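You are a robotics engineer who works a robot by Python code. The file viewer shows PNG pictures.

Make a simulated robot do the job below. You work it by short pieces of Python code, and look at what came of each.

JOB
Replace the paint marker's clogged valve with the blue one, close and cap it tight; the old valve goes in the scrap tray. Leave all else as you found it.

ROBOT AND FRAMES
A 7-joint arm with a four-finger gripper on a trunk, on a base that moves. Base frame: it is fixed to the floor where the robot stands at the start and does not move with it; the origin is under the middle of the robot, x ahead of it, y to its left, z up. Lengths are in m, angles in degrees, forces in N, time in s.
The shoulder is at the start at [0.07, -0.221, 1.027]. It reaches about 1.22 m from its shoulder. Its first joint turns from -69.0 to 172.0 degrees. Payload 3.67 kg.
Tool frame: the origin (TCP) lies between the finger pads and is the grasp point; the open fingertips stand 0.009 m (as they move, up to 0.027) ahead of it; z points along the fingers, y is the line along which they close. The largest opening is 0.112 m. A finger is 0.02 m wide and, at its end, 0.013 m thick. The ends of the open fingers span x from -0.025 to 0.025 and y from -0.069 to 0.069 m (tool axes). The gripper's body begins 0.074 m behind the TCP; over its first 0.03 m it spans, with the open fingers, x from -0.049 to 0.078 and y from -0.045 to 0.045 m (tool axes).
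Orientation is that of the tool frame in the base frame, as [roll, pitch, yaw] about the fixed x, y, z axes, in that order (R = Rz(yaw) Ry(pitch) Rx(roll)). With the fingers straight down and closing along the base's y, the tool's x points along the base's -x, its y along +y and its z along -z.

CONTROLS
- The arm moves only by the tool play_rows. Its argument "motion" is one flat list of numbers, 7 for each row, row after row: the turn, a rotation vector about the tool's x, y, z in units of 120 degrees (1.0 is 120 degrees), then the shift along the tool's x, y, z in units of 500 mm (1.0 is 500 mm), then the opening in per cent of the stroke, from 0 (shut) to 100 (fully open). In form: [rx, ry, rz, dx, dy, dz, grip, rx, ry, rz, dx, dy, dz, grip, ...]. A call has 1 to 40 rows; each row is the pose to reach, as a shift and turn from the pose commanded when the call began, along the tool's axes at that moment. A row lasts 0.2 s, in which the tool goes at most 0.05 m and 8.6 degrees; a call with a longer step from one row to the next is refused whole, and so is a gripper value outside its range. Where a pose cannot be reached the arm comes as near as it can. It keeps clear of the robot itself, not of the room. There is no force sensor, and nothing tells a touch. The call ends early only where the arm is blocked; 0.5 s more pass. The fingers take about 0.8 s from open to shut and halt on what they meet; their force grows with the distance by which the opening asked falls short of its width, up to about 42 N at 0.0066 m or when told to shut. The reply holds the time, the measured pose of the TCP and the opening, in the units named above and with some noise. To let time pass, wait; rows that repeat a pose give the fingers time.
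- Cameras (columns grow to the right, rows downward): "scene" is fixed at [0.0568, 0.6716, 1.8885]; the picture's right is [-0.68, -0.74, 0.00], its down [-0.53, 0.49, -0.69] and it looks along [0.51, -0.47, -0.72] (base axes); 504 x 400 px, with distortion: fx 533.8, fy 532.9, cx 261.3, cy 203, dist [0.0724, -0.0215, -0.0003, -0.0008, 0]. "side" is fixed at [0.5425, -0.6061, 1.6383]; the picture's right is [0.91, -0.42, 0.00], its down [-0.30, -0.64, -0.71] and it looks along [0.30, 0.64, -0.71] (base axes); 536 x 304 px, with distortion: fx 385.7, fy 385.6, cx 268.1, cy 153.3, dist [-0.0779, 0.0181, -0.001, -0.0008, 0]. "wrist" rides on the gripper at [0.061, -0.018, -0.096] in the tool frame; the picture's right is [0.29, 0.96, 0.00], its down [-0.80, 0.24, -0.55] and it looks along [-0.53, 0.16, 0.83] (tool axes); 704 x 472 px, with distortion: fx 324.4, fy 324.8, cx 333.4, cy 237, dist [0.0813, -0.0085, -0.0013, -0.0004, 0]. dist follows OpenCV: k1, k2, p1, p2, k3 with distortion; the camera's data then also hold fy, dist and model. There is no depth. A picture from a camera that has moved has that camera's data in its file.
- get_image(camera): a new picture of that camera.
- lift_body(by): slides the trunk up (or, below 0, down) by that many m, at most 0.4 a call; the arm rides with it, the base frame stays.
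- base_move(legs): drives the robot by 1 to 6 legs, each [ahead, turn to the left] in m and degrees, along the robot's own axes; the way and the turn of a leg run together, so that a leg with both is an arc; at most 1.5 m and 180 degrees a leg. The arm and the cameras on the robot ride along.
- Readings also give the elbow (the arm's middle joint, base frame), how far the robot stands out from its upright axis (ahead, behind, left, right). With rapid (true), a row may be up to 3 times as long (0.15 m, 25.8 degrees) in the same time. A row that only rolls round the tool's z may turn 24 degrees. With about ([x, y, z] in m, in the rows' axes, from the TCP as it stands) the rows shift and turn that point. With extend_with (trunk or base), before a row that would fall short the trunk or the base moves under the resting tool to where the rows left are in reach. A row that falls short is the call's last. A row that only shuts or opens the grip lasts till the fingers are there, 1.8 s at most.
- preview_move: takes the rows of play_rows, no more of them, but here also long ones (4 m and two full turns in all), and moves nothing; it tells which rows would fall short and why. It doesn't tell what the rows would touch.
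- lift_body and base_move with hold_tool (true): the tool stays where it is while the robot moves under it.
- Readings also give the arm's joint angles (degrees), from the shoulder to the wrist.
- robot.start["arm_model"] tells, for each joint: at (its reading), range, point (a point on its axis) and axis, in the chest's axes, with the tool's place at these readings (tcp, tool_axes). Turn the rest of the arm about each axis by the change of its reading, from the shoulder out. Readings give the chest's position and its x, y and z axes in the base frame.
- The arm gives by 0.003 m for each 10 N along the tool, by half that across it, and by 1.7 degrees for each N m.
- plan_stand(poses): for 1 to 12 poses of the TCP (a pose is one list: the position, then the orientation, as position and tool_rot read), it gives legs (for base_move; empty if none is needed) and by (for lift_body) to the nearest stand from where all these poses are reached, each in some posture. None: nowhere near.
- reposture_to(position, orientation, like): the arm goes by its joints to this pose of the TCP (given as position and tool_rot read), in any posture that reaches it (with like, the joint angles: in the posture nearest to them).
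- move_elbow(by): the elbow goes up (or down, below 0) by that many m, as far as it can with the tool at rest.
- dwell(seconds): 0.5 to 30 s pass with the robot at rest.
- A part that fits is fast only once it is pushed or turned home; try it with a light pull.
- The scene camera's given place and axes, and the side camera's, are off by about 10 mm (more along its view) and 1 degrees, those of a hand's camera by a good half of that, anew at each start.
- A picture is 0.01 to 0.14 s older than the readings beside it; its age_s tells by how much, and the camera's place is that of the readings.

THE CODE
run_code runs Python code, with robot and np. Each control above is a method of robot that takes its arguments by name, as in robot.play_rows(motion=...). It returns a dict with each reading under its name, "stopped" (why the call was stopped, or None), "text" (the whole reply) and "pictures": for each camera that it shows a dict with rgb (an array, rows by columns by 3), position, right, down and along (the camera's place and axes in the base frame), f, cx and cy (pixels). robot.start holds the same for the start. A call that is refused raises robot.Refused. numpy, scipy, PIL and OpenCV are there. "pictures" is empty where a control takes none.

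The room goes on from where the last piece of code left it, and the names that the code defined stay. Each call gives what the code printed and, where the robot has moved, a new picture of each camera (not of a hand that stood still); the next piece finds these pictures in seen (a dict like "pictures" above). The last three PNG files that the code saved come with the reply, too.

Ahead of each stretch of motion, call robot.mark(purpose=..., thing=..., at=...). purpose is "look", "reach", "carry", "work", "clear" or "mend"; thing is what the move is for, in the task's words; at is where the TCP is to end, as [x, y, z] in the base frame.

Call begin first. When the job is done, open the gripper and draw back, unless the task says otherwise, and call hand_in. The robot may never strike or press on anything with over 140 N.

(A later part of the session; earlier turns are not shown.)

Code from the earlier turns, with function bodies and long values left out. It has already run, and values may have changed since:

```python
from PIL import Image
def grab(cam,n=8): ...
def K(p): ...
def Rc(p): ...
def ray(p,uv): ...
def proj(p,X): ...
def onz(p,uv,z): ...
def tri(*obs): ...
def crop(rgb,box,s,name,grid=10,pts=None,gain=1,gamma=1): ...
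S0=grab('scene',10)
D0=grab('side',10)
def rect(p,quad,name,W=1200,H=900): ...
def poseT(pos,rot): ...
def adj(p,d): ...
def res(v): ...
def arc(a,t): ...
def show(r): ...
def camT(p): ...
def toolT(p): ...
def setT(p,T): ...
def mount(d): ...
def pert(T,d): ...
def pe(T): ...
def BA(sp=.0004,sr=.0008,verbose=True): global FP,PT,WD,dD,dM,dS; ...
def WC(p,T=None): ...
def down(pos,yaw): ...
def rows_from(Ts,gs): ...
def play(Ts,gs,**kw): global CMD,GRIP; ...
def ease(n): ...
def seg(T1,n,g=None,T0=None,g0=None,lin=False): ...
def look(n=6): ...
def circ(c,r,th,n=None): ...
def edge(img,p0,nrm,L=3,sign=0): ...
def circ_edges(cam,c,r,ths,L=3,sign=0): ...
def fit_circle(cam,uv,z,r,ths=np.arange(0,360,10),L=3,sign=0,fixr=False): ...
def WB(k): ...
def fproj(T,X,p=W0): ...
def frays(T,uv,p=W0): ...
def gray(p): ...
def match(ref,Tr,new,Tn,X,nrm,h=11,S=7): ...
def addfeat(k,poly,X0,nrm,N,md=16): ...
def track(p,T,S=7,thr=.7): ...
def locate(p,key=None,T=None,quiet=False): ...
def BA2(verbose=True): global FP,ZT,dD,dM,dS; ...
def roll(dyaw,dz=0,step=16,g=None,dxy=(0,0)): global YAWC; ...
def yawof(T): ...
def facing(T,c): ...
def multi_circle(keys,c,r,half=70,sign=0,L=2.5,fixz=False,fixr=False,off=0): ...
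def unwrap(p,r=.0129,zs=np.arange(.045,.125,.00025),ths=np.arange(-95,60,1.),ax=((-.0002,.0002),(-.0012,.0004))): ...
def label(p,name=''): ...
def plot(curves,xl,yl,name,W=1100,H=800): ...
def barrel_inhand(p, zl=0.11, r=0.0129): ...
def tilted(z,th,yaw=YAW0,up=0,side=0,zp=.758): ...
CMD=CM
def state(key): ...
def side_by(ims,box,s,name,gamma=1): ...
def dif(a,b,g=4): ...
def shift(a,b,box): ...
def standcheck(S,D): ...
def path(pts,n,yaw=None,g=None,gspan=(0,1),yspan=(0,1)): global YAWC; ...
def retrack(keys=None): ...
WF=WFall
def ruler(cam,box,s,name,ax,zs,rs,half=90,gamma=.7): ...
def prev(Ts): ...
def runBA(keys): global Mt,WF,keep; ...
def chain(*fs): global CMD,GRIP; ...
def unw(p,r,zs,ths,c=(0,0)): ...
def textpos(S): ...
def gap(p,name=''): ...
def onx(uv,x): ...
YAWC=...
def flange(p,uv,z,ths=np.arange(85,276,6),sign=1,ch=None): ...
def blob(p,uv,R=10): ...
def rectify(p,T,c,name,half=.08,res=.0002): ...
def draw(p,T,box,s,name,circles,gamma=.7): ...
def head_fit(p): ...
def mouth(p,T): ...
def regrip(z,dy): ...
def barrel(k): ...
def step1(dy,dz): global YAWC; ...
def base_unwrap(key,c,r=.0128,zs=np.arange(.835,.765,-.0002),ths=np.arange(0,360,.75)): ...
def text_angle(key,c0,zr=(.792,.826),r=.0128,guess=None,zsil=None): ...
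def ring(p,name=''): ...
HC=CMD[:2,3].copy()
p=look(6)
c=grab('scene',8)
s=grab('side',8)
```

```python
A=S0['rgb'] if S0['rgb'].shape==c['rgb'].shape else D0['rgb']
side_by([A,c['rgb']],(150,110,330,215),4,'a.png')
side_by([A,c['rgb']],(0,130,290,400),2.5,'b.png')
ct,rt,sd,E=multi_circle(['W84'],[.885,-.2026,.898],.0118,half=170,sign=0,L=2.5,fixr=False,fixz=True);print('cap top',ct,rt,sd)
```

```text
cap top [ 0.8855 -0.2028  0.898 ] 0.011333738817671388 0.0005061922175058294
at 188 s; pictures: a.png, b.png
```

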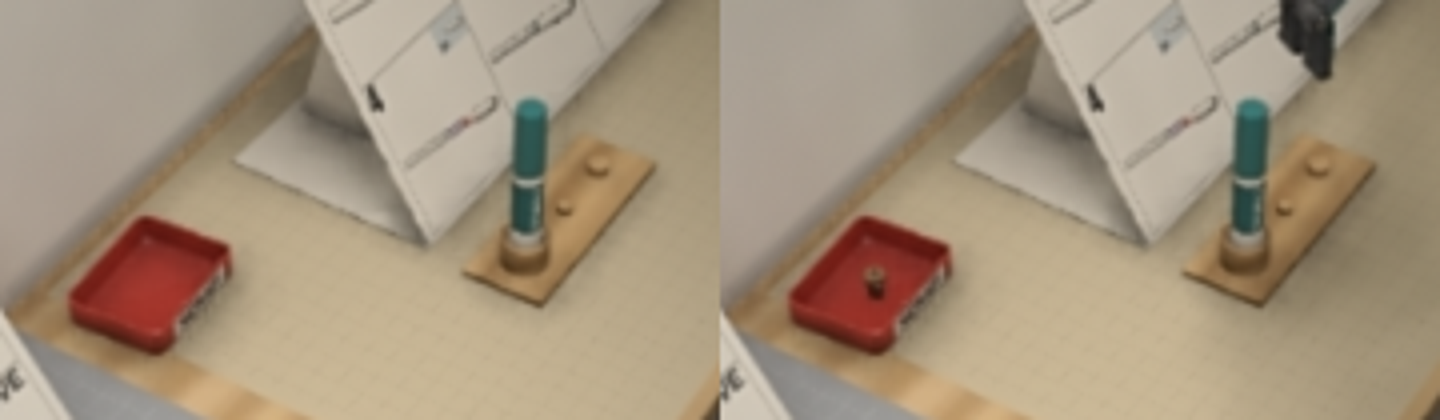

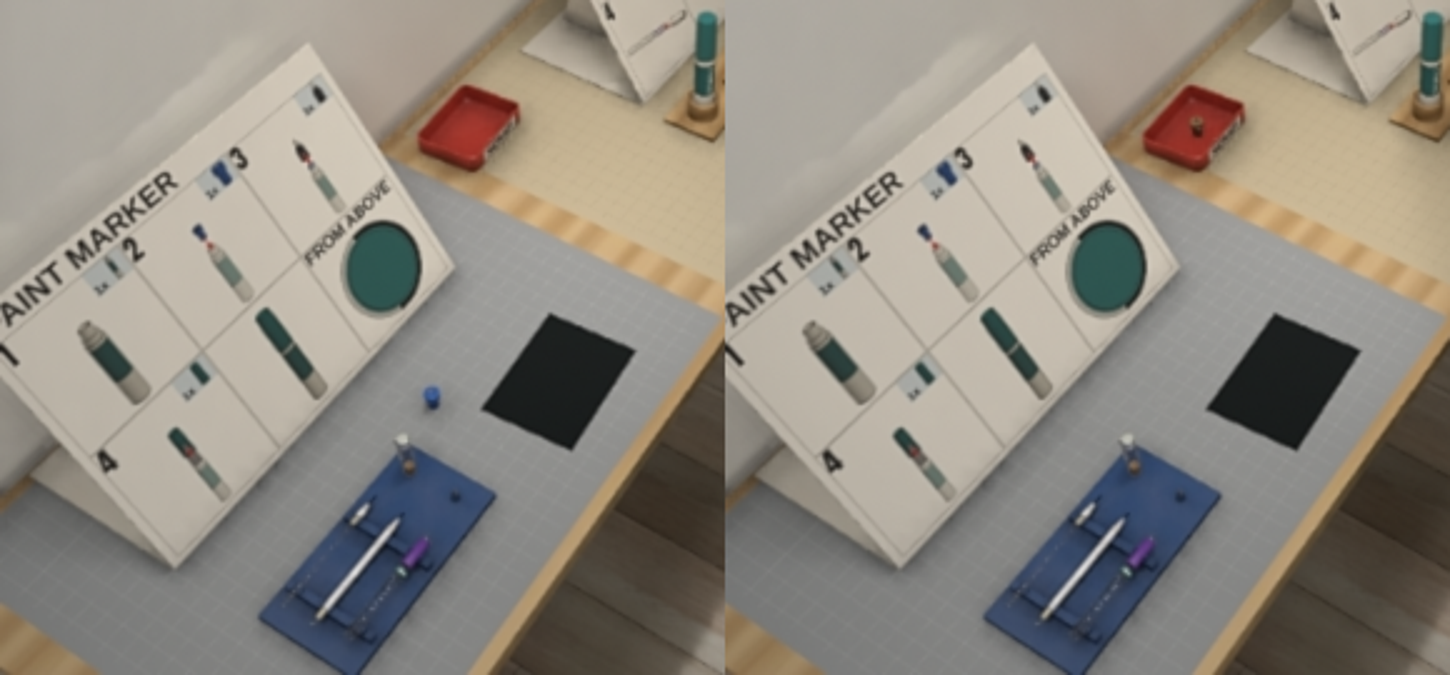

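Request:
hand_in()

```text
Handed in.
```

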